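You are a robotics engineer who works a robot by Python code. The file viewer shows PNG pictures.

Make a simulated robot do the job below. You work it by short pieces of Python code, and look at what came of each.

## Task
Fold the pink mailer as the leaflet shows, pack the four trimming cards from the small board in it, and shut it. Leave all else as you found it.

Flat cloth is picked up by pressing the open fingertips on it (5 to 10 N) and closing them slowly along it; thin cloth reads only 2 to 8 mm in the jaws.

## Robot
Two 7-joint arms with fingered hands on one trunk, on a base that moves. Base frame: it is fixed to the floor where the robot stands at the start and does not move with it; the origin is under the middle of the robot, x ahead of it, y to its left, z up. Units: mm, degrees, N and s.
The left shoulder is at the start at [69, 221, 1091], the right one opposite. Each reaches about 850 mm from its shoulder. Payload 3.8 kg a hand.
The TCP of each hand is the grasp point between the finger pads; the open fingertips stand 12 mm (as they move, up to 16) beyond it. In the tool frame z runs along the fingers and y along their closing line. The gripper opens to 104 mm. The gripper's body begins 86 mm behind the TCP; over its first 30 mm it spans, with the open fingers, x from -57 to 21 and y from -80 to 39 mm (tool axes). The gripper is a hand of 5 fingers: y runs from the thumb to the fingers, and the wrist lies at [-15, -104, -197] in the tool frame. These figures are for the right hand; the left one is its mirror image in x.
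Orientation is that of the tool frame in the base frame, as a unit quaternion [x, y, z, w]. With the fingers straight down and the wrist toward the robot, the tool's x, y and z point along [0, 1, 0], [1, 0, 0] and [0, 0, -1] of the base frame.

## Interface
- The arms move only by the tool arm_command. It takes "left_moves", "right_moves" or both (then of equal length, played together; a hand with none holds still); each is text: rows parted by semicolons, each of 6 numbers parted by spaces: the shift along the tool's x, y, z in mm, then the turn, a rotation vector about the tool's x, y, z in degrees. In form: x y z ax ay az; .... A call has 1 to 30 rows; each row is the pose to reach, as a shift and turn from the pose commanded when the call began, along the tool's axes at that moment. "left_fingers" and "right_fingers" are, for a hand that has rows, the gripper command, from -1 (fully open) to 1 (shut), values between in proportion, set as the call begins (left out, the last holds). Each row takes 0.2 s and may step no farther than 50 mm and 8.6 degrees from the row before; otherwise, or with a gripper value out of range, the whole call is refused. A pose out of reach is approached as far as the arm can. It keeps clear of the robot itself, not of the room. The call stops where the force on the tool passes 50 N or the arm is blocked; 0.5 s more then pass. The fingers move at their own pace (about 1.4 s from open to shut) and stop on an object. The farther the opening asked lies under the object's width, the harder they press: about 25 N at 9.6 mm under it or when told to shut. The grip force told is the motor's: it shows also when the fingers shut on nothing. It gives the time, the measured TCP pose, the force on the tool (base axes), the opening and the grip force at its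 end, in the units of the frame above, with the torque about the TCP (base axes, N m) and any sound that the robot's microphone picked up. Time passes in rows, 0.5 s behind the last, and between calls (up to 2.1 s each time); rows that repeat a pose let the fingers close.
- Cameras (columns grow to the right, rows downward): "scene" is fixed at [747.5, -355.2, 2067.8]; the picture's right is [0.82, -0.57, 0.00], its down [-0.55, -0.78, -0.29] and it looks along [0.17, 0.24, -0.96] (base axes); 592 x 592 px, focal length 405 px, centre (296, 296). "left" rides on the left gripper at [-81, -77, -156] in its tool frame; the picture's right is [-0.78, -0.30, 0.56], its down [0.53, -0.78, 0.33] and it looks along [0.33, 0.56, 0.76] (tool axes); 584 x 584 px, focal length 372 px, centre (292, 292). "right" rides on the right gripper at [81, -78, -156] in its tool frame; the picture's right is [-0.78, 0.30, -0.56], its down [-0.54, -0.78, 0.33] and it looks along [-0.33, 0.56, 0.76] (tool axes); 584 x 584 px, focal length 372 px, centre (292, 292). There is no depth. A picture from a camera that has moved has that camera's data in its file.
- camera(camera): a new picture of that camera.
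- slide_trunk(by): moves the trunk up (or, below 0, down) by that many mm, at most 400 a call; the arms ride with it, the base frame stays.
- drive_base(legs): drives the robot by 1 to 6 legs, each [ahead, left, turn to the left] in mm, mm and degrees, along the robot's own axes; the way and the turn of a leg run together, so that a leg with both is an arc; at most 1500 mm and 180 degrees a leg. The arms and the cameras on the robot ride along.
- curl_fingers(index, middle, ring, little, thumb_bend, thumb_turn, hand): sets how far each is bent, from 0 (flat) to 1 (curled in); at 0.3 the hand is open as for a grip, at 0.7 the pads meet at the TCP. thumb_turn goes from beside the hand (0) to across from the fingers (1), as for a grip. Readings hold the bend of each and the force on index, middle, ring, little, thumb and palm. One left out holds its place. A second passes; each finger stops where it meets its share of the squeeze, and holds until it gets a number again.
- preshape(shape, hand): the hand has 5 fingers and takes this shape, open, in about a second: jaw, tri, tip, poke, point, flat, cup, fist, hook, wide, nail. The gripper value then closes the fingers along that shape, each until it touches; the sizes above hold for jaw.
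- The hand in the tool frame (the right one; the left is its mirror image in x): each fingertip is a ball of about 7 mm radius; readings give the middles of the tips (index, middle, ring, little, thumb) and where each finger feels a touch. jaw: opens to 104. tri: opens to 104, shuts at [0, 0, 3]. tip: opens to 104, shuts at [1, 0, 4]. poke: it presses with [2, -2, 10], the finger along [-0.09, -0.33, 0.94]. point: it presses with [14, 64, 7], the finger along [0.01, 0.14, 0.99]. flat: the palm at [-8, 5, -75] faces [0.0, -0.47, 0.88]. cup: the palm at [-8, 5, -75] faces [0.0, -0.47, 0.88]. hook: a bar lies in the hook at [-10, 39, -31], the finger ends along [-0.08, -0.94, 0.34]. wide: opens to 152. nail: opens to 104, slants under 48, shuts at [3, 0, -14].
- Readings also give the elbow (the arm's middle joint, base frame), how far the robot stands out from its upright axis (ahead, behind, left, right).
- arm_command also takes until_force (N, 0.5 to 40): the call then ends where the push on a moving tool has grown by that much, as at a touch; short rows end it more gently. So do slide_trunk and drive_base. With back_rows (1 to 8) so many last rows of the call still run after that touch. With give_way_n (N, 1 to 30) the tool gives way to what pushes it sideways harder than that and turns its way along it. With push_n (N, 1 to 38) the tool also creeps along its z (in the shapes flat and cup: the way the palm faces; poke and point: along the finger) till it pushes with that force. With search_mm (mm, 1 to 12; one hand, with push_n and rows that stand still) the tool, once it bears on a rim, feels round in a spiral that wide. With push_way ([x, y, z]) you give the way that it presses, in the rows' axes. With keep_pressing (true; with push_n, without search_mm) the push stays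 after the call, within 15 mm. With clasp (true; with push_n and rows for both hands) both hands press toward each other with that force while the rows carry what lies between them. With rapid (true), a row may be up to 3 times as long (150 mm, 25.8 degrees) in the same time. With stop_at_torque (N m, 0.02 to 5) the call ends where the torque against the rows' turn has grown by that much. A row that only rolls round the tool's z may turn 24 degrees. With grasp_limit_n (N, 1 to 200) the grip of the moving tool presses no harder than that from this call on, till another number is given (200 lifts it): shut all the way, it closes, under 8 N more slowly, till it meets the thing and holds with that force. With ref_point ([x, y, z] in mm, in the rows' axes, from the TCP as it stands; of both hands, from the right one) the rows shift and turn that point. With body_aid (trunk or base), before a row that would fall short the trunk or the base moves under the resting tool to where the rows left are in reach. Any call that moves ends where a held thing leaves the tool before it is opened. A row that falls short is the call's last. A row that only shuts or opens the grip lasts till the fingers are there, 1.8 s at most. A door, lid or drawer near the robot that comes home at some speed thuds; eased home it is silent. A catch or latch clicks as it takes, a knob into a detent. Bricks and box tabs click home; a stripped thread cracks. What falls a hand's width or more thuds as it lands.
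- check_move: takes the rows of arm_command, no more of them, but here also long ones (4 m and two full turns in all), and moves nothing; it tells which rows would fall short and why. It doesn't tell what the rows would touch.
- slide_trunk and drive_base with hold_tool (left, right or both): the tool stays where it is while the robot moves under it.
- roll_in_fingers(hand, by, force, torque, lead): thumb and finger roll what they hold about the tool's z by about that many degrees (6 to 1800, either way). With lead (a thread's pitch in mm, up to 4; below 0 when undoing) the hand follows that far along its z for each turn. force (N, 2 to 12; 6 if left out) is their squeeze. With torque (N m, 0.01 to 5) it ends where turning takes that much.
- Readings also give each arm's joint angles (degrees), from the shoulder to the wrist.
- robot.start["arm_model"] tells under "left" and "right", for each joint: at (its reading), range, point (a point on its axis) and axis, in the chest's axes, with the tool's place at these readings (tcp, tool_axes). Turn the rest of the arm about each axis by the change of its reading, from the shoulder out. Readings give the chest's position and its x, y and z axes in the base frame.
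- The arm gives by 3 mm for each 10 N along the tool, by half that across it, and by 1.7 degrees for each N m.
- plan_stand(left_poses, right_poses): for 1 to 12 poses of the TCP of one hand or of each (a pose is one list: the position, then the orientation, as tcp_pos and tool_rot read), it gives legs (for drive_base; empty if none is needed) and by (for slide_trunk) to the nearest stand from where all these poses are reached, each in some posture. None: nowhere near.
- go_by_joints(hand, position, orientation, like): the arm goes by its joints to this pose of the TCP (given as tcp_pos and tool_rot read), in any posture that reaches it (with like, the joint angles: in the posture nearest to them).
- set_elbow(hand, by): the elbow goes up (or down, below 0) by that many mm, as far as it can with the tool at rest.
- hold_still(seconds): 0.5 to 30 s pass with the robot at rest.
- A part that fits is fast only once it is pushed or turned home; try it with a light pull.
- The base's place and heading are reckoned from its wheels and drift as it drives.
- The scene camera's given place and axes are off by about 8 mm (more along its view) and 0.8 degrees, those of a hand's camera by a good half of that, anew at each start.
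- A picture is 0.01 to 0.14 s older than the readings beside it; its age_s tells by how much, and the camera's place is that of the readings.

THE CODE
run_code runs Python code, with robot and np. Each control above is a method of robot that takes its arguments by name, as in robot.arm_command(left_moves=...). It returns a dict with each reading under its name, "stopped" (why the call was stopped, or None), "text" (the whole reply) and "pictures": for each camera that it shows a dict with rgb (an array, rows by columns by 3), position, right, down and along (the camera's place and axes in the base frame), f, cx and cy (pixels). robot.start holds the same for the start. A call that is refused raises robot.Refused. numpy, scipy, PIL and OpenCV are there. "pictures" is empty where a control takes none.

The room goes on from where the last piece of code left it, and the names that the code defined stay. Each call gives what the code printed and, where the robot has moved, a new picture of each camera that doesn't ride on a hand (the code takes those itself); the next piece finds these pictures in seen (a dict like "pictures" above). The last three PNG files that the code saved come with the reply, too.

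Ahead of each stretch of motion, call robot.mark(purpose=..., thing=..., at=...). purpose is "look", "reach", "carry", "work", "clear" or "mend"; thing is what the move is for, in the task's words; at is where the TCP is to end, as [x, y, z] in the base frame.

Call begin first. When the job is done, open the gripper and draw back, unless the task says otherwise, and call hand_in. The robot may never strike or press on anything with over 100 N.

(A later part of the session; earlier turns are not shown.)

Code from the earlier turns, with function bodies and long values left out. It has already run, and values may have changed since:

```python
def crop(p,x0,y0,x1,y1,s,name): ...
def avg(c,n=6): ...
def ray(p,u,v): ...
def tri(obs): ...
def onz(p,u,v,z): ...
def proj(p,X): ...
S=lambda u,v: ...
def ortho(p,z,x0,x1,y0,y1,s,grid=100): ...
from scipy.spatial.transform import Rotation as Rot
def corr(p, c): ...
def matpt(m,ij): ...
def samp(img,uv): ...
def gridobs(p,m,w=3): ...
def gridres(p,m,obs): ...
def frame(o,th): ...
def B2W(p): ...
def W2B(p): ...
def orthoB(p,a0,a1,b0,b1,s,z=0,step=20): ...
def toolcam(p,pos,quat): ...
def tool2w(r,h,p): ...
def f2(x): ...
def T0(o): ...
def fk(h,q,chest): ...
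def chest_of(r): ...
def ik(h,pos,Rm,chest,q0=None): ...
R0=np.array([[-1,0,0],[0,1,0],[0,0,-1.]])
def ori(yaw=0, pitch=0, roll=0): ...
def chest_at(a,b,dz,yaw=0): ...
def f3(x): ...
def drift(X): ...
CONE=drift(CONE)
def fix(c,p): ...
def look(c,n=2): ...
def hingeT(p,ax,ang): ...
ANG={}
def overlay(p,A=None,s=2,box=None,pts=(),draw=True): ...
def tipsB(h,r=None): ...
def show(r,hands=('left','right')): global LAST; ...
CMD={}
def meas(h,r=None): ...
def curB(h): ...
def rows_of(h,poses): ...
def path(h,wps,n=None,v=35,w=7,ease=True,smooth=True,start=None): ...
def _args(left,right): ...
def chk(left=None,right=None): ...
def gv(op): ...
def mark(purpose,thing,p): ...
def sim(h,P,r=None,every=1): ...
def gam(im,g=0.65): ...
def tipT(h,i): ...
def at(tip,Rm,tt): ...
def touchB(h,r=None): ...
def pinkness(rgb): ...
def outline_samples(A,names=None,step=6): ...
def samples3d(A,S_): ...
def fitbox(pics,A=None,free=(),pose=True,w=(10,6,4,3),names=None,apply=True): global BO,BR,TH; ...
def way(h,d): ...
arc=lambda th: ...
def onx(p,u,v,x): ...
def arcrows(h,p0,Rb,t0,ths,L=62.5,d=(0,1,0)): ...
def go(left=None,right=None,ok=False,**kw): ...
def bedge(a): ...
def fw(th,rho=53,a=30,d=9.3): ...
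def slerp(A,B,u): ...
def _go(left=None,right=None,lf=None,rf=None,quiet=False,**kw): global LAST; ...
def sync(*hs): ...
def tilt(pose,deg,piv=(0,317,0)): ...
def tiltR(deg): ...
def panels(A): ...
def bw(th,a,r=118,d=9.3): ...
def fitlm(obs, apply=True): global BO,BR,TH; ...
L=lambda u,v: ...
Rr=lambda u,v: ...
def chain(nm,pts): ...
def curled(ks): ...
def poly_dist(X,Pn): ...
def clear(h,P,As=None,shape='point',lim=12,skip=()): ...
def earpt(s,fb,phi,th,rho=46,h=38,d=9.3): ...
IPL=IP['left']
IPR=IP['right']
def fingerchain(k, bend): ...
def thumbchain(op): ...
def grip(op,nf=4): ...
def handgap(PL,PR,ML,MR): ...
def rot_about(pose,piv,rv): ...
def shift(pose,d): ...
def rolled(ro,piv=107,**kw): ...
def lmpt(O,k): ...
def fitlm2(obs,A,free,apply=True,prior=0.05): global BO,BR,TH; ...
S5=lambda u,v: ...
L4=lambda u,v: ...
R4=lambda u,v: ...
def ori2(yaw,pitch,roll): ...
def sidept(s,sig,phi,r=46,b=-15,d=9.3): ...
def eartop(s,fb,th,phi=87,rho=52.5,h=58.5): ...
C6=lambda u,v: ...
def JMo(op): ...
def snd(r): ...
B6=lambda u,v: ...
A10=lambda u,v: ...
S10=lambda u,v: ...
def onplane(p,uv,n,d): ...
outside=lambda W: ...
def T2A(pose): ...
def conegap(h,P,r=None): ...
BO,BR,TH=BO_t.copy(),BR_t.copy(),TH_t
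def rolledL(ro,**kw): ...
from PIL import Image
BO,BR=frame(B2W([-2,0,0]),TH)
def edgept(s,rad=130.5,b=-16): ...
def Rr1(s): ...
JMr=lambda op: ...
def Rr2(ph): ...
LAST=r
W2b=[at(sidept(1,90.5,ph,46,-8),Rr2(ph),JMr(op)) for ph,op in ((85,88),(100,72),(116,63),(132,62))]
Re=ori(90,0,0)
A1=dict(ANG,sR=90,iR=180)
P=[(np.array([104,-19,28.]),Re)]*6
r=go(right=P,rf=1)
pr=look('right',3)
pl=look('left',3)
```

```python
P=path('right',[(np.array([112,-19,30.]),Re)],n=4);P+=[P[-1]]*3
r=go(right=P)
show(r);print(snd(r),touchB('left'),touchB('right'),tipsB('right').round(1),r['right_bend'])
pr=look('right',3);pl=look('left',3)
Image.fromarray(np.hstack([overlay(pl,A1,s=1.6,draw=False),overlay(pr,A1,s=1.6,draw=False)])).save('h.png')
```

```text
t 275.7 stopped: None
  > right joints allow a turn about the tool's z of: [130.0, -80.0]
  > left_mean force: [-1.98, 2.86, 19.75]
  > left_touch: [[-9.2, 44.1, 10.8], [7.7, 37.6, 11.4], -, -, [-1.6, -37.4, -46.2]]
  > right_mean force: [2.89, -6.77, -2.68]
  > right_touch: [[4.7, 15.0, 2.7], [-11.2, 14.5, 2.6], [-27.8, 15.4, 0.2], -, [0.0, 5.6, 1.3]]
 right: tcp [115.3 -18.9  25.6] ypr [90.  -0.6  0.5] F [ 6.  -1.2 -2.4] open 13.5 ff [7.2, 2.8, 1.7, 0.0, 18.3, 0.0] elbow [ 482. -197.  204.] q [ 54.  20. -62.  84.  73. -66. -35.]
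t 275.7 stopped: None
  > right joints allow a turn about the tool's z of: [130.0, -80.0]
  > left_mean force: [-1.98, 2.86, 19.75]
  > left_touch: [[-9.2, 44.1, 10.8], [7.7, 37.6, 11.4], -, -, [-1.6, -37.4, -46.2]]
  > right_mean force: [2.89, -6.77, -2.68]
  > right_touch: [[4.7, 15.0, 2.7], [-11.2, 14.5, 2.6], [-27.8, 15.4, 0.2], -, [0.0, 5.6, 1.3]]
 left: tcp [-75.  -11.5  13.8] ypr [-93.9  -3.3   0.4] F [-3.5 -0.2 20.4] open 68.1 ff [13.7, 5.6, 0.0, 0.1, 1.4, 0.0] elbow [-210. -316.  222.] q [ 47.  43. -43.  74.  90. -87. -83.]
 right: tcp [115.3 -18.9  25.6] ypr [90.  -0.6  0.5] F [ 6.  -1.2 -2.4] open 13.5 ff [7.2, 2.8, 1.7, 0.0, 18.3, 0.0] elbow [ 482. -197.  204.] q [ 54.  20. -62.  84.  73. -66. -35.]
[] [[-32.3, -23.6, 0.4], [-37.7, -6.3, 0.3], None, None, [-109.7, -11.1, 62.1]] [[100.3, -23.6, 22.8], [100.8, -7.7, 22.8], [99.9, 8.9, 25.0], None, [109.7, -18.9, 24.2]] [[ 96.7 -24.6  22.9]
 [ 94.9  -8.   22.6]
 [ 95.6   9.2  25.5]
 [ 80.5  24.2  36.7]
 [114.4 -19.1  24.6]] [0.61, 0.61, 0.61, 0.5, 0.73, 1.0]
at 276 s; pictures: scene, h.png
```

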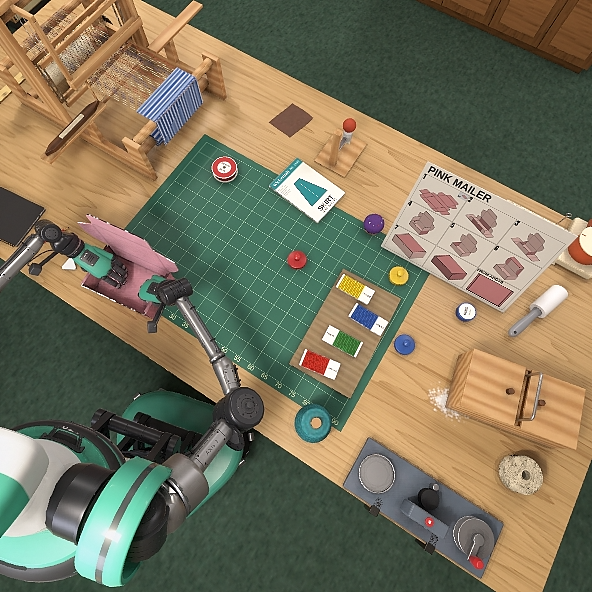

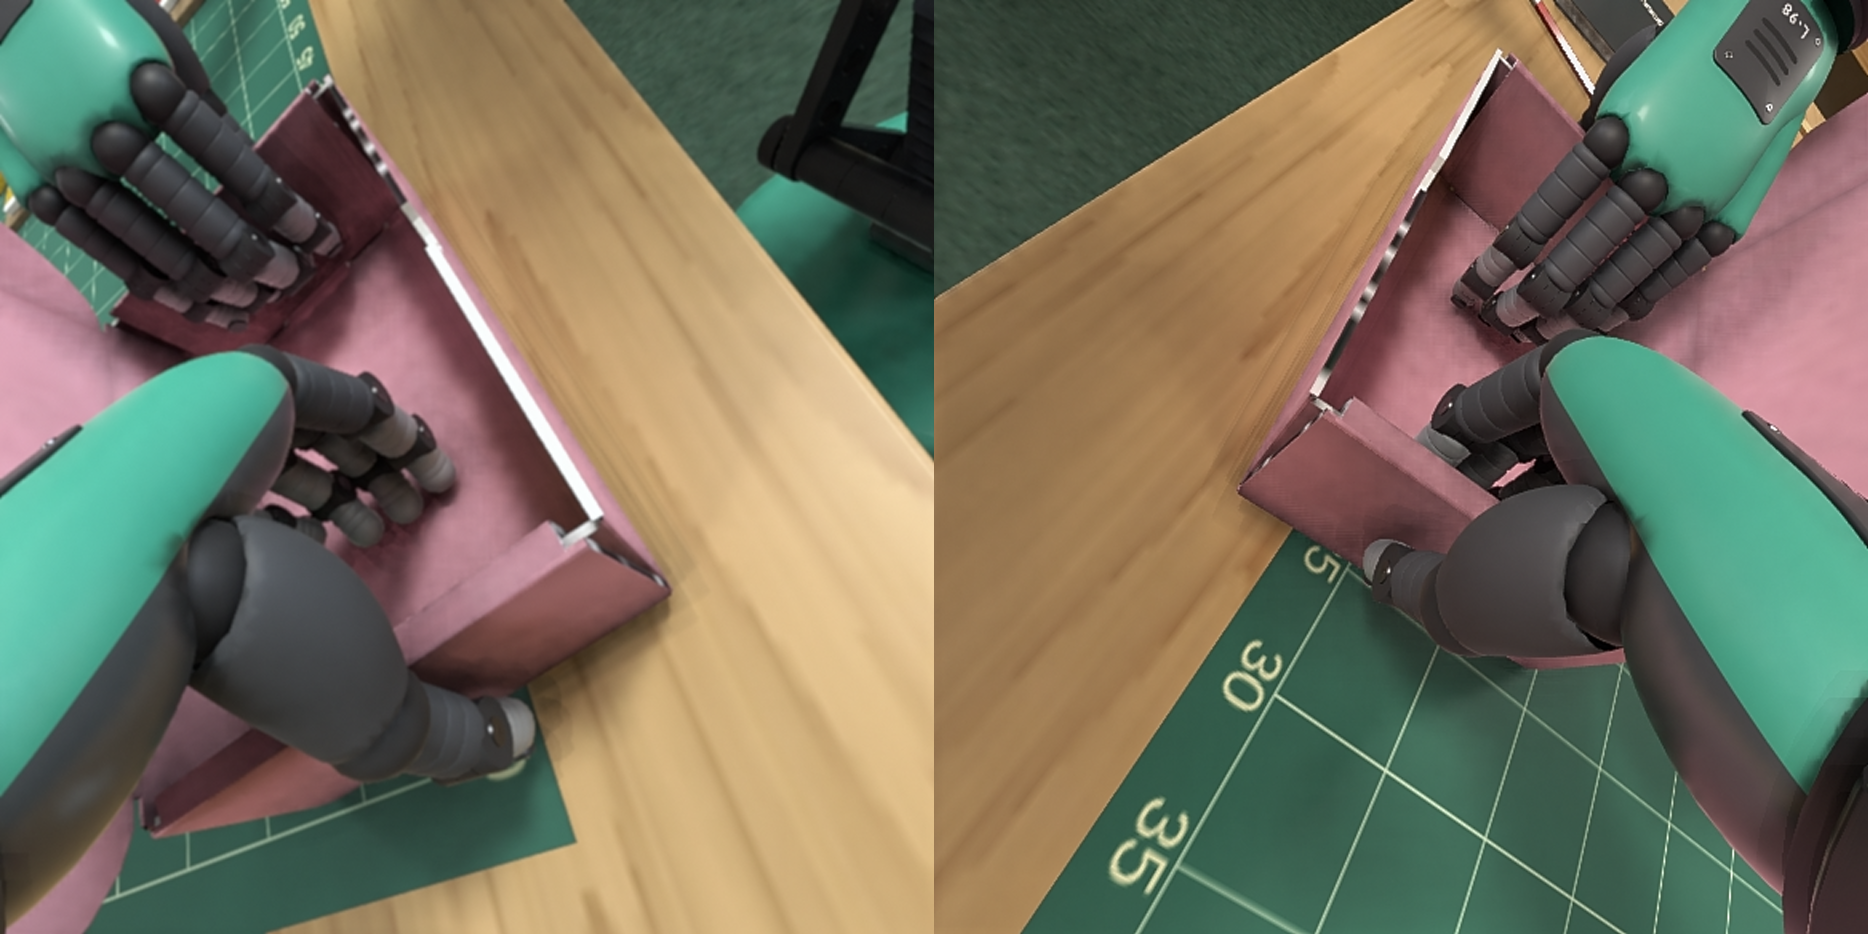

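```python
c=curB('right');print(c[0])
tg=rot_about(shift(c,[5,0,-2]),[110,-19,24],[0,-4,0]);print(Rot.from_matrix(tg[1]@R0.T).as_euler('ZXY',degrees=True))
P=path('right',[tg],n=4);P+=[P[-1]]*5
r=go(right=P,push_n=34,push_way=way('right',[0,0,-1]),ok=True)
show(r);print(snd(r),touchB('left'),touchB('right'),tipsB('right').round(1),r['right_bend'])
pr=look('right',3);pl=look('left',3)
Image.fromarray(np.hstack([overlay(pl,A1,s=1.6,draw=False),overlay(pr,A1,s=1.6,draw=False)])).save('h.png')
```

```text
[112. -19.  30.]
[90. -4. -0.]
t 277.8 stopped: None
  > right joints allow a turn about the tool's z of: [140.0, -60.0]
  > heard: click, click
  > left_mean force: [-0.48, 4.35, 19.65]
  > left_touch: [[-9.4, 43.9, 10.9], [6.8, 37.6, 11.5], -, -, [-0.3, -36.8, -45.5]]
  > right_mean force: [1.92, -5.77, 27.03]
  > right_touch: [[5.4, 16.2, 3.8], [-11.6, 16.1, 2.5], [-27.1, 15.0, 0.3], -, [-0.2, 5.5, 0.9]]
 right: tcp [115.3 -18.8  12.9] ypr [89.9 -3.  -0.4] F [ 5.3 -0.9 27.5] open 13.7 ff [13.4, 4.7, 3.3, 0.0, 25.8, 0.1] elbow [ 475. -195.  200.] q [ 54.  19. -63.  82.  71. -67. -35.]
t 277.8 stopped: None
  > right joints allow a turn about the tool's z of: [140.0, -60.0]
  > heard: click, click
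  > left_mean force: [-0.48, 4.35, 19.65]
  > left_touch: [[-9.4, 43.9, 10.9], [6.8, 37.6, 11.5], -, -, [-0.3, -36.8, -45.5]]
  > right_mean force: [1.92, -5.77, 27.03]
  > right_touch: [[5.4, 16.2, 3.8], [-11.6, 16.1, 2.5], [-27.1, 15.0, 0.3], -, [-0.2, 5.5, 0.9]]
 left: tcp [-74.7 -12.1  13.8] ypr [-93.8  -3.3   0.7] F [-3.5  2.1 19.2] open 67.9 ff [14.2, 4.6, 0.1, 0.1, 1.8, 0.0] elbow [-209. -319.  222.] q [ 47.  42. -43.  74.  90. -87. -83.]
 right: tcp [115.3 -18.8  12.9] ypr [89.9 -3.  -0.4] F [ 5.3 -0.9 27.5] open 13.7 ff [13.4, 4.7, 3.3, 0.0, 25.8, 0.1] elbow [ 475. -195.  200.] q [ 54.  19. -63.  82.  71. -67. -35.]
['heard: click, click'] [[-32.2, -24.2, 0.3], [-37.4, -7.6, 0.3], None, None, [-108.8, -10.7, 61.3]] [[99.3, -24.1, 8.2], [99.4, -7.1, 9.7], [100.4, 8.4, 12.0], None, [109.8, -18.5, 11.7]] [[ 95.5 -24.9   8.9]
 [ 93.9  -8.    9.4]
 [ 95.2   8.2  11.9]
 [ 80.1  24.2  23.2]
 [113.  -18.9  11.3]] [0.61, 0.61, 0.6, 0.5, 0.72, 1.0]
at 278 s; pictures: scene, h.png
```

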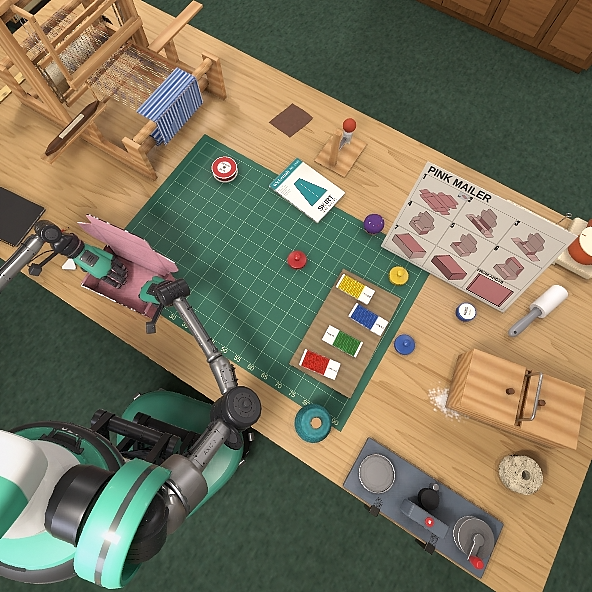

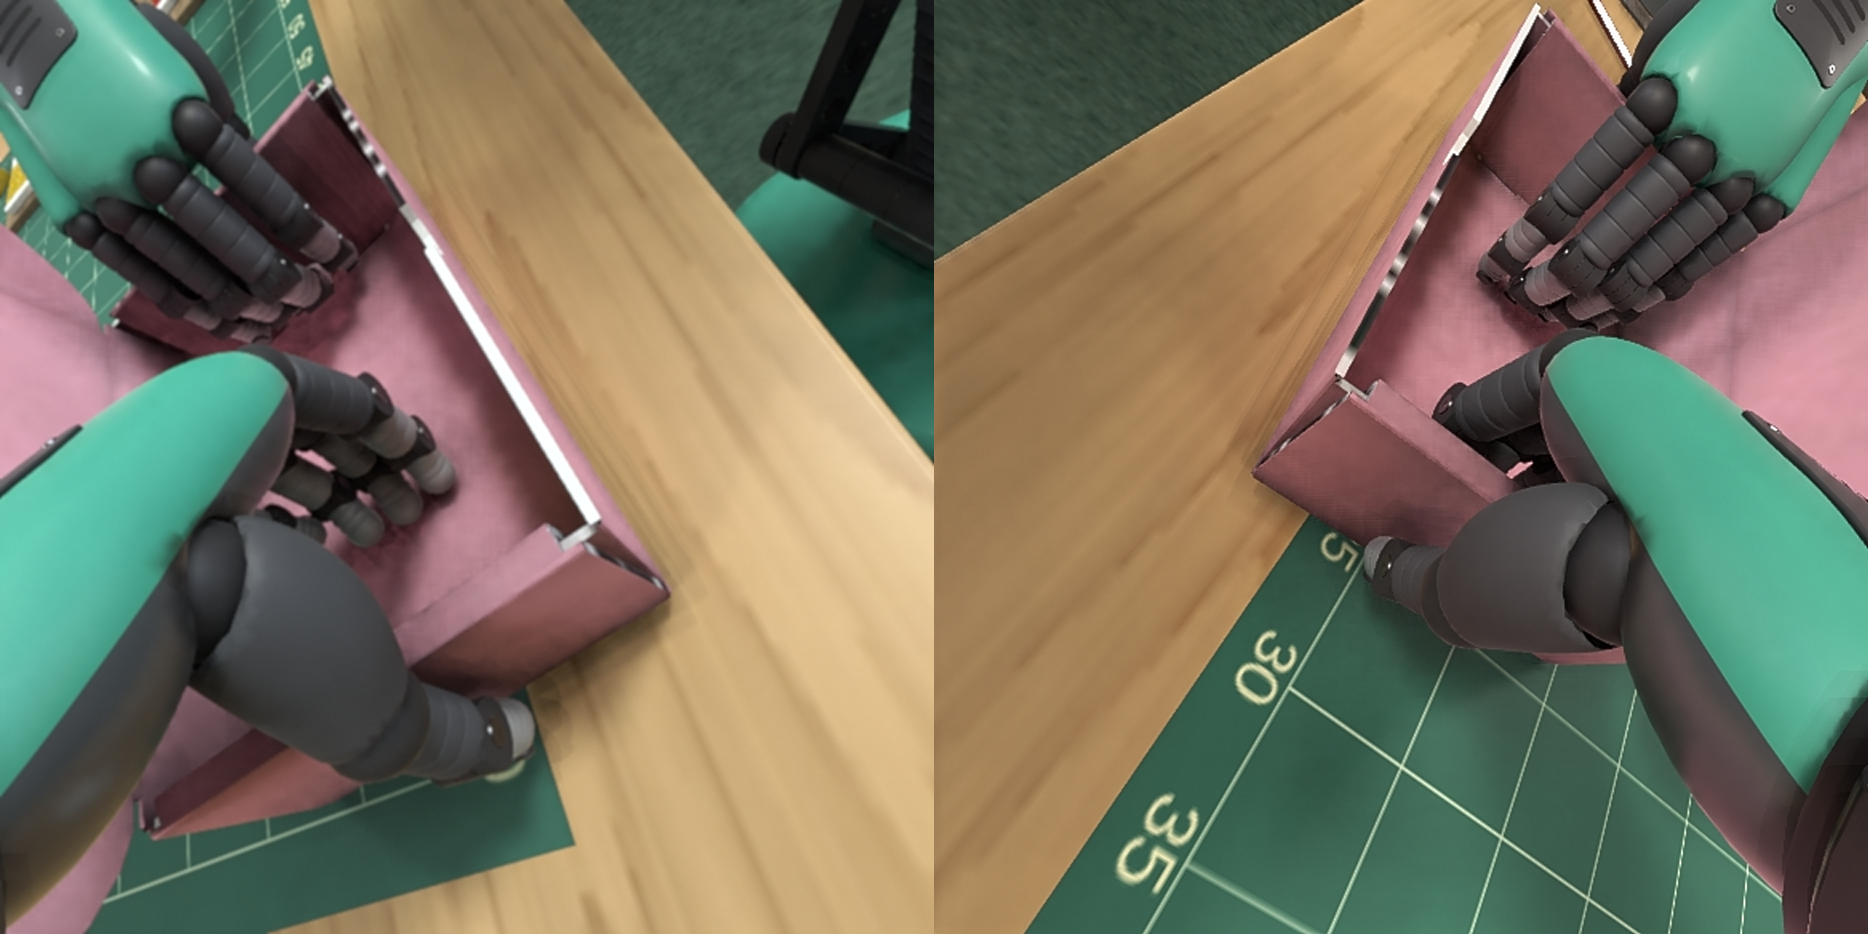

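```python
ANG.update(sR=90,iR=180,efR=90,ebR=90)
ch=chest_of(LAST)
for h in ('left','right'):
    q,e,pts=ik(h,*meas(h),ch,np.array(LAST[h+'_joint angles']));print(h,W2B(pts[1]).round(),pts[1].round())
print(TH,BO,W2B(CONE),[bedge(a) for a in (0,200)],IPL,IPR)
print({h:[j['range'] for j in robot.start['arm_model'][h]['joints']] if 'joints' in robot.start['arm_model'][h] else None for h in ('left','right')})
```

```text
left [ -11. -478.  370.] [ 178.   30. 1253.]
right [ 429. -434.  370.] [ 438. -328. 1252.]
30.27618071772892 [596.68 260.82 882.4 ] [ 659.52 -143.41  155.5 ] [np.float64(-152.37930044854056), np.float64(-179.68464383016152)] [-14.5  63.    0. ] [14.5 63.   0. ]
{'left': None, 'right': None}
at 278 s; pictures: none, as the robot has not moved
```

```python
def lidT(A): return hingeT([0,67,0],[1,0,0],A['back'])@hingeT([0,129.5,0],[1,0,0],A['lid'])
def wingpt(s,th,r,h,A=None,d=9.3):
    A=A or ANG;T=lidT(A)@hingeT([s*97,0,0],[0,-s,0],th);return (T@np.array([s*(97+r),129.5+h,-d,1]))[:3]
def tuckpt(th,r,a=0,A=None,d=9.3):
    A=A or ANG;T=lidT(A)@hingeT([0,259,0],[1,0,0],th);return (T@np.array([a,259+r,-d,1]))[:3]
BO_t,BR_t=frame(B2W([180,-15,0]),TH+2)
print(BO_t,ANG)
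IP={'left':IPL,'right':IPR}
def wingpath(s,ths,r=33,h=34,A=None):
    hd='right' if s>0 else 'left';W=[]
    for t in ths:
        Rm=ori(s*np.interp(t,[0,110],[92,72]),np.interp(t,[0,110],[24,18]),s*np.interp(t,[0,40],[RO,0]))
        W.append(at(wingpt(s,t,r,h,A),Rm,IP[hd]))
    return W
for RO in (12,-12):
    Rm=ori(92,24,RO);print(RO,'finger dir',Rm[:,2].round(2))
ths=[-25,0,20,40,60,80,95,108]
RO=12
for s,hd in ((1,'right'),(-1,'left')):
    W=wingpath(s,ths);print([wingpt(s,t,33,34).round() for t in ths])
    clear(hd,W,[dict(ANG,**{'wR' if s>0 else 'wL':max(t,0)}) for t in ths],'point',lim=14)
    sim(hd,[T2A(w) for w in W])
conegap('right',[T2A(w) for w in wingpath(1,ths)])
```

```text
[674.48  97.81 882.4 ] {'front': 82.53232498869801, 'efL': 90, 'efR': 90, 'tilt': 0, 'piv': 0, 'roll': 0, 'back': 84.46665377996165, 'lid': 1.6855793738642502, 'wL': 9.062713126484471, 'ebL': 90, 'ebR': 90, 'wR': 0.17359387287740455, 'lift': 0, 'sR': 90, 'sL': 90, 'iL': 180, 'iR': 180}
12 finger dir [-0.39 -0.22 -0.89]
-12 finger dir [-0.4   0.19 -0.89]
[array([123.,  98.,  95.]), array([130.,  85.,  96.]), array([131.,  73.,  96.]), array([128.,  61.,  97.]), array([122.,  51.,  98.]), array([112.,  44.,  98.]), array([103.,  42.,  98.]), array([96., 41., 98.])]
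1 [179. 114.  66.] low th 81 []
2 [186. 101.  67.] low th 82 ['wR:idxT 1']
3 [189.  86.  70.] low th 84 ['wR:idxT 0']
4 [188.  70.  74.] low th 86 ['wR:idxT -0']
5 [182.  57.  75.] low th 88 ['wR:idxT -1']
6 [173.  46.  77.] low th 89 ['wR:idxT -1']
7 [165.  40.  78.] low th 91 ['wR:idxT -1']
8 [157.  37.  79.] low th 91 ['wR:idxT -1']
1 [355. 105.  66.] 10.3 [  71.   17.  -30.   11.   92. -100.  -98.] elbow [ 473. -155.  291.] d 623
2 [362.  92.  67.] 2.7 [  71.   18.  -28.   11.   90. -103.  -99.] elbow [ 477. -156.  290.] d 623
3 [366.  77.  70.] 26.5 [  75.   16.  -32.    2.   94. -101. -104.] elbow [ 469. -151.  306.] d 621
4 [365.  62.  74.] 57.6 [  74.   17.  -39.    2.  103. -100. -106.] elbow [ 470. -152.  302.] d 621
5 [360.  48.  75.] 74.9 [  74.   17.  -50.    2.  114. -100. -103.] elbow [ 465. -152.  297.] d 621
6 [351.  37.  77.] 90.7 [  74.   16.  -62.    2.  125.  -99. -100.] elbow [ 459. -153.  292.] d 621
7 [343.  31.  78.] 101.0 [ 74.  16. -74.   2. 136. -98. -98.] elbow [ 453. -154.  288.] d 621
8 [336.  27.  79.] 108.8 [ 75.  15. -84.   2. 146. -97. -96.] elbow [ 448. -154.  285.] d 621
[array([-123.,   98.,   95.]), array([-130.,   85.,   96.]), array([-131.,   73.,   96.]), array([-128.,   61.,   97.]), array([-122.,   51.,   98.]), array([-112.,   44.,   98.]), array([-103.,   42.,   98.]), array([-96.,  41.,  98.])]
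1 [-179.  114.   66.] low th 81 []
2 [-186.  101.   67.] low th 82 ['wL:idxT 1']
3 [-189.   86.   70.] low th 84 ['wL:idxT 0']
4 [-188.   70.   74.] low th 86 ['wL:idxT -0']
5 [-182.   57.   75.] low th 88 ['wL:idxT -1']
6 [-173.   46.   77.] low th 89 ['wL:idxT -1']
7 [-165.   40.   78.] low th 91 ['wL:idxT -1']
8 [-157.   37.   79.] low th 91 ['wL:idxT -1']
1 [-3. 92. 66.] 31.8 [  73.   13.  -43.   11.  102.  -97. -100.] elbow [ -85. -204.  296.] d 623
2 [-9. 79. 67.] 24.5 [  73.   14.  -44.   11.  103.  -99. -100.] elbow [ -89. -205.  295.] d 623
3 [-12.  64.  70.] 4.6 [  76.   12.  -44.    2.  103.  -99. -105.] elbow [ -79. -199.  309.] d 621
4 [-10.  49.  74.] 35.6 [  76.   12.  -43.    2.  104.  -98. -107.] elbow [ -82. -200.  307.] d 621
5 [-4. 35. 75.] 52.9 [  75.   12.  -43.    2.  104.  -98. -104.] elbow [ -81. -200.  306.] d 621
6 [ 6. 25. 77.] 68.9 [  75.   12.  -43.    2.  104.  -97. -101.] elbow [ -78. -199.  305.] d 621
7 [14. 19. 78.] 79.5 [ 75.  11. -44.   2. 104. -97. -99.] elbow [ -74. -199.  305.] d 621
8 [22. 16. 79.] 87.4 [ 75.  10. -44.   2. 104. -96. -97.] elbow [ -70. -198.  305.] d 621
cone gap [150, 145, 158, 153, 154, 157, 161, 164]
at 278 s; pictures: none, as the robot has not moved
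```

```python
BO_t,BR_t=frame(B2W([180,-25,0]),TH+2)
def wingpath(s,ths,r=33,h=34,A=None):
    hd='right' if s>0 else 'left';W=[]
    for t in ths:
        Rm=ori(s*np.interp(t,[0,110],[88,68]),np.interp(t,[0,110],[27,18]),s*np.interp(t,[0,40],[4,0]))
        W.append(at(wingpt(s,t,r,h,A),Rm,IP[hd]))
    return W
ths=[-20,0,20,40,60,80,95,108]
for s,hd in ((1,'right'),(-1,'left')):
    W=wingpath(s,ths)
    clear(hd,W,[dict(ANG,**{'wR' if s>0 else 'wL':max(t,0)}) for t in ths],'point',lim=14)
    sim(hd,[T2A(w) for w in W])
conegap('right',[T2A(w) for w in wingpath(1,ths)])
# tuck pinch
print('tuck')
def tuckpinch(th,lead,a=45,r=36,A=None,yaw=0):
    A=A or ANG;tau=A['back']+A['lid']-90;Rm=ori(yaw,tau+th+lead,0);return at(tuckpt(th,r,a,A,d=1.15),Rm,np.array([0,8.,3]))
TT=[(0,12),(15,25),(35,20),(55,5),(75,-10),(92,-22)]
W=[tuckpinch(t,l) for t,l in TT]
sim('right',[T2A(w) for w in W]);clear('right',W,[dict(ANG,tuck=t,wR=57) for t,l in TT],grip(8),lim=10)
```

```text
1 [181. 108.  65.] low th 78 ['wR:idx 10']
2 [186.  97.  66.] low th 79 ['wR:idx -0']
3 [189.  82.  69.] low th 81 ['wR:idxT 0']
4 [188.  66.  72.] low th 84 ['wR:idxT -0']
5 [182.  53.  74.] low th 86 ['wR:idxT -1']
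6 [173.  42.  76.] low th 89 ['wR:idxT -1']
7 [164.  36.  78.] low th 90 ['wR:idxT -1']
8 [157.  33.  79.] low th 91 ['wR:idxT -1']
1 [357.  89.  65.] 0.0 [ 51.  31. -30.  48. 106. -89. -86.] elbow [ 544. -210.  220.] d 590
2 [363.  79.  66.] 0.0 [ 49.  33. -29.  53. 107. -88. -85.] elbow [ 556. -221.  213.] d 581
3 [366.  63.  69.] 0.0 [ 40.  39. -26.  68. 107. -81. -79.] elbow [ 585. -253.  199.] d 548
4 [365.  48.  72.] 0.0 [ 33.  44. -24.  80. 106. -74. -73.] elbow [ 607. -282.  194.] d 513
5 [360.  34.  74.] 0.0 [ 28.  47. -23.  88. 104. -68. -66.] elbow [ 621. -300.  194.] d 486
6 [351.  23.  76.] 0.0 [ 25.  49. -23.  95. 100. -63. -59.] elbow [ 631. -312.  196.] d 462
7 [343.  16.  78.] 0.0 [ 24.  51. -23. 100.  97. -60. -54.] elbow [ 636. -318.  198.] d 446
8 [335.  13.  79.] 0.0 [ 23.  51. -24. 103.  93. -58. -48.] elbow [ 638. -320.  200.] d 434
1 [-181.  108.   65.] low th 78 ['wL:idx 10']
2 [-186.   97.   66.] low th 79 ['wL:idx -0']
3 [-189.   82.   69.] low th 81 ['wL:idxT 0']
4 [-188.   66.   72.] low th 84 ['wL:idxT -0']
5 [-182.   53.   74.] low th 86 ['wL:idxT -1']
6 [-173.   42.   76.] low th 89 ['wL:idxT -1']
7 [-164.   36.   78.] low th 90 ['wL:idxT -1']
8 [-157.   33.   79.] low th 91 ['wL:idxT -1']
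1 [-5. 76. 65.] 0.2 [  70.   15.  -34.   13.  100.  -96. -103.] elbow [ -97. -211.  283.] d 623
2 [-9. 66. 66.] 0.0 [ 62.  21. -33.  30. 102. -95. -95.] elbow [-125. -236.  249.] d 614
3 [-12.  50.  69.] 0.0 [ 50.  29. -30.  53. 103. -88. -85.] elbow [-160. -280.  213.] d 581
4 [-10.  35.  72.] 0.0 [ 42.  34. -27.  68. 102. -81. -77.] elbow [-181. -314.  196.] d 546
5 [-3. 21. 74.] 0.0 [ 37.  37. -27.  78. 100. -76. -71.] elbow [-193. -336.  189.] d 519
6 [ 6. 11. 76.] 0.0 [ 34.  40. -26.  86.  97. -71. -64.] elbow [-202. -352.  186.] d 495
7 [15.  5. 78.] 0.0 [ 32.  41. -27.  91.  95. -68. -59.] elbow [-206. -361.  185.] d 478
8 [22.  2. 79.] 0.0 [ 31.  42. -27.  94.  92. -66. -54.] elbow [-208. -365.  185.] d 466
cone gap [62, 52, 36, 32, 35, 43, 50, 56]
tuck
1 [222.  53. 229.] 0.0 [  56.   20.  -43.  110.   19. -103.   49.] elbow [ 486. -189.  220.] d 405
2 [223.  44. 225.] 0.0 [ 46.  31. -55. 126. -10. -88.  62.] elbow [ 538. -229.  191.] d 337
3 [223.  33. 218.] 0.0 [ 41.  35. -63. 128. -32. -81.  72.] elbow [ 558. -252.  180.] d 328
4 [223.  24. 210.] 0.0 [ 39.  36. -67. 127. -42. -80.  77.] elbow [ 564. -261.  175.] d 329
5 [224.  18. 199.] 0.0 [ 37.  37. -70. 125. -51. -79.  82.] elbow [ 567. -270.  171.] d 338
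6 [224.  16. 188.] 0.0 [ 36.  37. -73. 122. -60. -79.  88.] elbow [ 568. -275.  167.] d 353
1 [ 45.  77. 229.] low thT 217 ['tuck:f3T -6']
2 [ 45.  68. 225.] low thT 208 ['tuck:f3T -7']
3 [ 45.  57. 218.] low thT 200 ['tuck:f3T -8']
4 [ 45.  47. 210.] low thT 191 ['tuck:f3T -5']
5 [ 45.  42. 199.] low palmT 163 ['tuck:f0T -4']
6 [ 45.  40. 188.] low palmT 132 ['tuck:f0T -5']
at 278 s; pictures: none, as the robot has not moved
```

```python
cL=curB('left');cR=curB('right');print(cL[0],cR[0])
mL=(W2B(meas('left')[0]),cL[1])
PL=path('left',[shift(mL,[-2,0,12]),(np.array([-84,-16,70.]),ori(-92,-2,0)),(np.array([-112,-48,104.]),ori(-86,12,0))],v=22)
tR=(np.array([116.5,-19,14.]),ori(90,-2,0))
PR=path('right',[tR],n=3);PR+=[tR]*(len(PL)-3)
clear('left',PL,ANG,grip(84),lim=8)
chk(left=PL,right=PR)
mark('clear','floor of the pink mailer',PL[-1][0])
r=go(left=PL,right=PR,lf=gv(86))
print(touchB('right'))
r=robot.preshape(shape='point',hand='left');LAST=r;show(r)
```

```text
[-74.08 -11.55   8.62] [113.7  -18.5    4.65]
1 [-76. -12.  23.] low f0T 6 ['base:f0T 5', 'efL:th 8', 'sL:th 3', 'tL:th 3']
2 [-78. -13.  39.] low f0T 23 []
3 [-81. -14.  58.] low f0T 43 []
4 [-86. -17.  74.] low f0T 62 []
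5 [-93. -25.  87.] low thT 73 []
6 [-103.  -36.   97.] low thT 79 []
7 [-112.  -48.  104.] low thT 83 []
check: every row is in reach
left fingertips at the last pose, as now bent (base frame): [[516.0, 299.0, 985.0], [527.0, 311.0, 984.0], [539.0, 321.0, 987.0], [551.0, 330.0, 999.0], [472.0, 371.0, 967.0]]
right fingertips at the last pose, as now bent (base frame): [[626.0, 160.0, 885.0], [640.0, 169.0, 886.0], [654.0, 177.0, 888.0], [660.0, 198.0, 899.0], [640.0, 148.0, 887.0]]
  ( left re-synced, off by [-2.3 -2.  -7.5] )
t 280.3 stopped: None
  > left joints allow a turn about the tool's z of: [100.0, -230.0]
  > right joints allow a turn about the tool's z of: [140.0, -70.0]
  > right_touch: [[5.4, 17.0, 2.3], [-10.6, 16.3, 3.4], [-26.9, 17.3, -0.5], -, [0.0, 8.2, 1.0]]
 left: tcp [-114.3  -50.    96.5] ypr [-85.7  12.2  -0.1] F [0.1 0.  0. ] open 86.6 ff [0.1, 0.1, 0.0, 0.0, 0.0, 0.0] elbow [-253. -372.  239.] q [ 38.  55. -28.  82. 109. -89. -79.]
 right: tcp [115.8 -19.7  13.4] ypr [90.3 -1.4  0.1] F [-0.4 -1.5 13.2] open 14.1 ff [12.4, 5.6, 4.0, 0.1, 22.2, 0.0] elbow [ 482. -196.  197.] q [ 53.  20. -62.  83.  72. -66. -36.]
[[98.9, -25.2, 10.7], [99.5, -9.2, 9.6], [98.3, 7.1, 13.4], None, [107.6, -19.8, 12.2]]
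t 281.9 stopped: None
  > right_touch: [[5.7, 17.0, 2.5], [-11.0, 16.9, 3.2], [-27.1, 16.7, 0.2], -, [-0.3, 8.2, 0.9]]
 left: tcp [-114.3  -50.    96.5] ypr [-85.7  12.2  -0.1] F [-0.5  0.6  0.8] open 0.0 ff [0.0, 0.0, 0.0, 0.0, 0.1, 0.0] elbow [-253. -372.  239.] q [ 38.  55. -28.  82. 109. -89. -79.]
 right: tcp [115.8 -19.7  13.4] ypr [90.3 -1.4  0.1] F [-0.4  0.7 13. ] open 14.2 ff [12.5, 5.7, 4.1, 0.1, 22.1, 0.0] elbow [ 482. -196.  197.] q [ 53.  20. -62.  83.  72. -66. -36.]
at 282 s; pictures: scene
```

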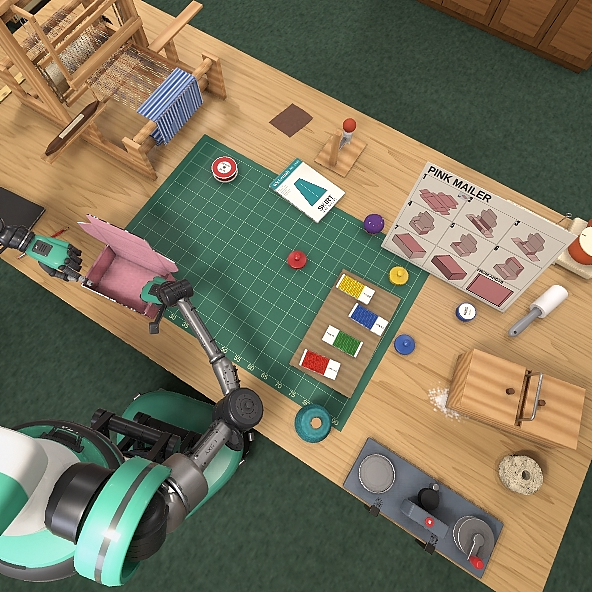

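```python
BO_t,BR_t=frame(B2W([195,-26,0]),TH+3)
p,Rm_=curB('right');CMD['right']=(B2W([116,-19.6,8]),CMD['right'][1])
s0=(np.array([116.5,-19.6,15.5]),ori(90,-1,0))
e0=T2A(s0)
P=[s0]+path('right',[e0],v=24,start=s0)
print(len(P));chk(right=P);conegap('right',P[::3]+P[-1:]);sim('right',P[-1:])
mark('carry','pink mailer',e0[0])
r=go(right=P)
print(touchB('right'))
BO,BR,TH=BO_t,BR_t,TH+3
ps=look('scene',3);pr=look('right',3);pl=look('left',3)
fitbox([ps,pr,pl],free=('back','lid','wR','wL','front'))
show(LAST);print(touchB('right'))
Image.fromarray(overlay(ps,s=8,box=(80,200,290,380))).save('a.png')
Image.fromarray(np.hstack([overlay(pl,s=1.6),overlay(pr,s=1.6)])).save('h.png')
```

```text
11
check: every row is in reach
right fingertips at the last pose, as now bent (base frame): [[706.0, -20.0, 894.0], [720.0, -9.0, 895.0], [733.0, -1.0, 897.0], [739.0, 19.0, 908.0], [721.0, -31.0, 896.0]]
cone gap [111, 77, 56, 59, 60]
1 [312. -39.  16.] 0.0 [ 42.  51. -52. 101.  89. -68. -54.] elbow [ 626. -270.  224.] d 442
  ( right re-synced, off by [ 4.9 -0.4 -1.4] )
t 285.4 stopped: None
  > right joints allow a turn about the tool's z of: [130.0, -140.0]
  > right_touch: [[5.7, 19.7, 3.8], [-10.2, 16.0, 3.0], [-27.5, 13.2, 0.0], -, [0.1, 7.5, 1.5]]
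 right: tcp [317.3 -39.9  14.1] ypr [92.8 -1.5  0.3] F [ 0.5 -0.3  0.3] open 14.0 ff [12.1, 4.5, 1.9, 0.0, 18.6, 0.0] elbow [ 627. -274.  231.] q [ 42.  52. -52. 101.  89. -68. -54.]
[[298.0, -46.6, 9.8], [300.9, -30.5, 10.6], [302.8, -13.1, 13.6], None, [309.8, -40.4, 12.4]]
fit [ 0.5 11.5 -4.9] {'back': 92.0, 'lid': -9.0, 'wR': 4.0, 'wL': -104.0, 'front': 74.0} n [297, 84, 192] med 1.27
t 285.4 stopped: None
  > right joints allow a turn about the tool's z of: [130.0, -140.0]
  > right_touch: [[5.7, 19.7, 3.8], [-10.2, 16.0, 3.0], [-27.5, 13.2, 0.0], -, [0.1, 7.5, 1.5]]
 left: tcp [-308.3  -42.8   96. ] ypr [-83.8  12.3  -0.2] F [ 0.4 -0.8 -0.1] open 0.0 ff [0.1, 0.0, 0.0, 0.1, 0.1, 0.1] elbow [-437. -372.  242.] q [ 38.  55. -28.  82. 109. -89. -79.]
 right: tcp [123.2 -21.4  14.1] ypr [94.7 -1.5  0.3] F [ 0.5 -0.3  0.3] open 14.0 ff [12.1, 4.5, 1.9, 0.0, 18.6, 0.0] elbow [ 440. -245.  231.] q [ 42.  52. -52. 101.  89. -68. -54.]
[[104.1, -28.7, 9.8], [106.5, -12.5, 10.6], [107.8, 5.0, 13.6], None, [115.7, -22.1, 12.4]]
at 285 s; pictures: scene, a.png, h.png
```

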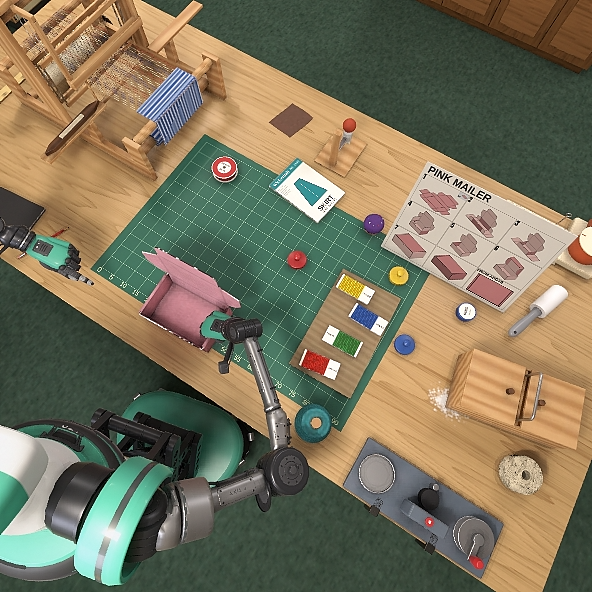

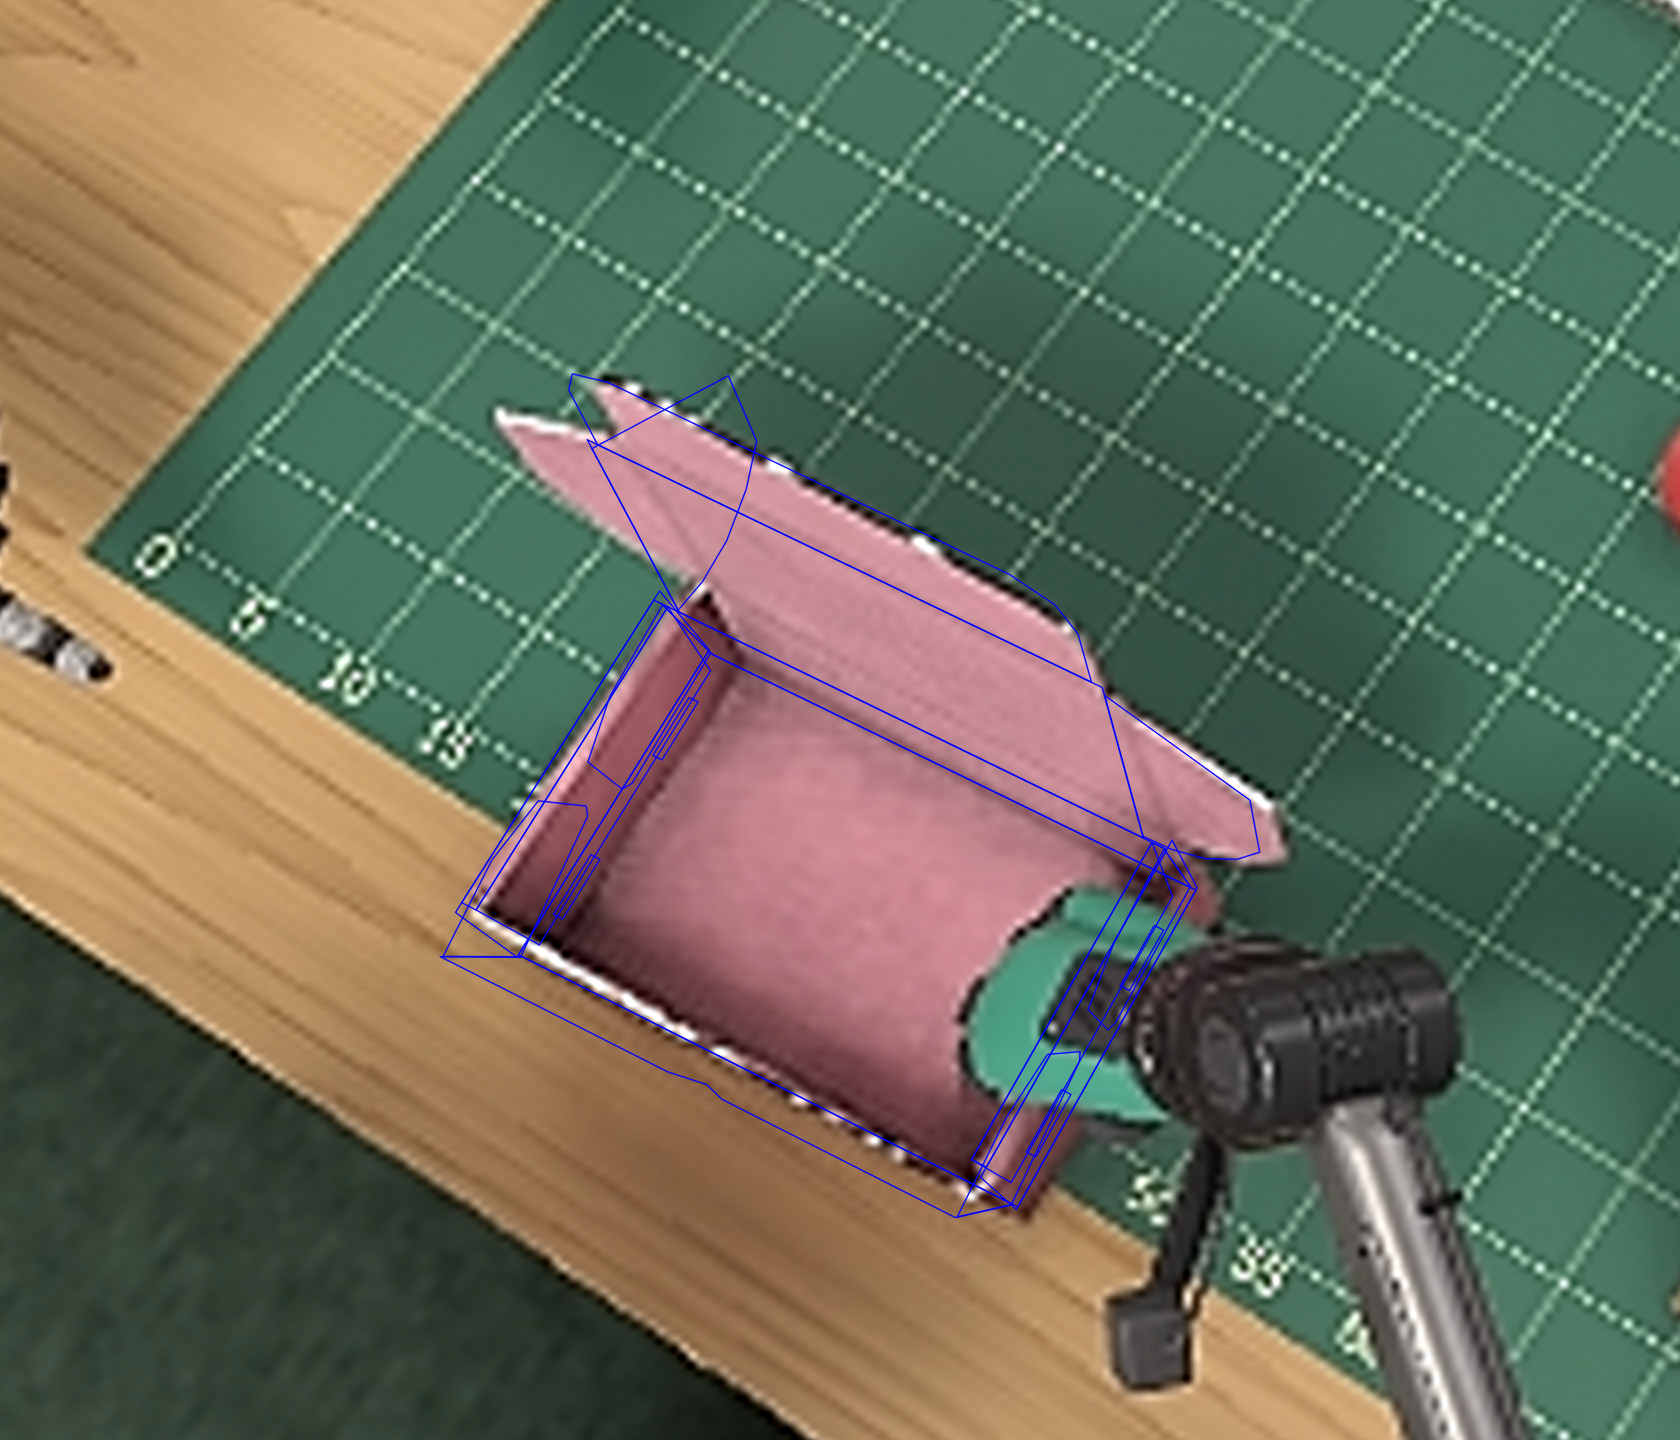

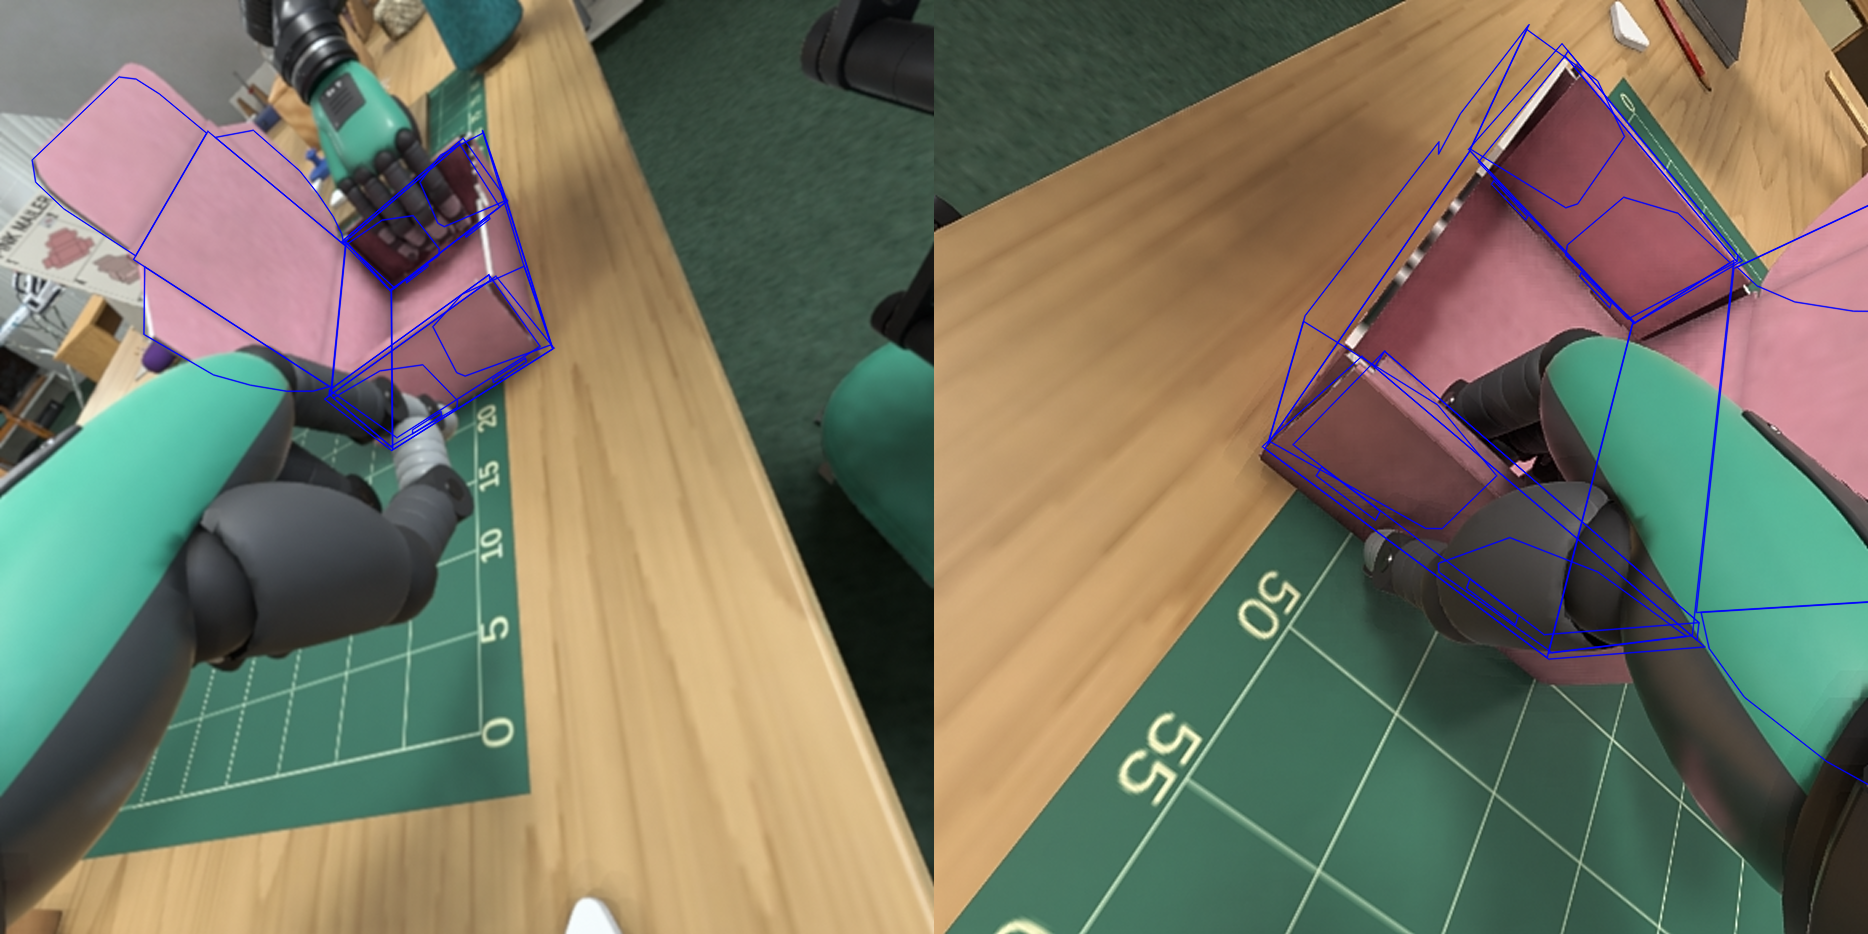

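```python
ANG.update(front=84,back=84.5,lid=2,wL=9,wR=0)
BO,BR=frame(B2W([6,2,0]),TH-1);TH-=1
fitbox([ps,pr,pl],w=(8,6,4))
fitbox([ps,pr,pl],free=('back','lid','wR','wL','front'),w=(4,3,3))
show(LAST);print(touchB('right'),TH)
Image.fromarray(overlay(ps,s=8,box=(110,220,290,380))).save('a.png')
Image.fromarray(np.hstack([overlay(pl,s=1.6),overlay(pr,s=1.6)])).save('h.png')
```

```text
fit [-5.1  0.3 -1.8] {} n [377, 101, 206] med 1.16
fit [-0.5 -0.2  0.1] {'back': 77.0, 'lid': 7.0, 'wR': 20.0, 'wL': 25.0, 'front': 85.0} n [379, 87, 206] med 0.93
t 285.4 stopped: None
  > right joints allow a turn about the tool's z of: [130.0, -140.0]
  > right_touch: [[5.7, 19.7, 3.8], [-10.2, 16.0, 3.0], [-27.5, 13.2, 0.0], -, [0.1, 7.5, 1.5]]
 left: tcp [-306.3  -59.3   96. ] ypr [-81.2  12.3  -0.2] F [ 0.4 -0.8 -0.1] open 0.0 ff [0.1, 0.0, 0.0, 0.1, 0.1, 0.1] elbow [-420. -394.  242.] q [ 38.  55. -28.  82. 109. -89. -79.]
 right: tcp [123.7 -17.9  14.1] ypr [97.4 -1.5  0.3] F [ 0.5 -0.3  0.3] open 14.0 ff [12.1, 4.5, 1.9, 0.0, 18.6, 0.0] elbow [ 451. -227.  231.] q [ 42.  52. -52. 101.  89. -68. -54.]
[[105.0, -26.1, 9.8], [106.6, -9.9, 10.6], [107.1, 7.7, 13.6], None, [116.3, -19.0, 12.4]] 25.75231428830764
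at 285 s; pictures: a.png, h.png
```

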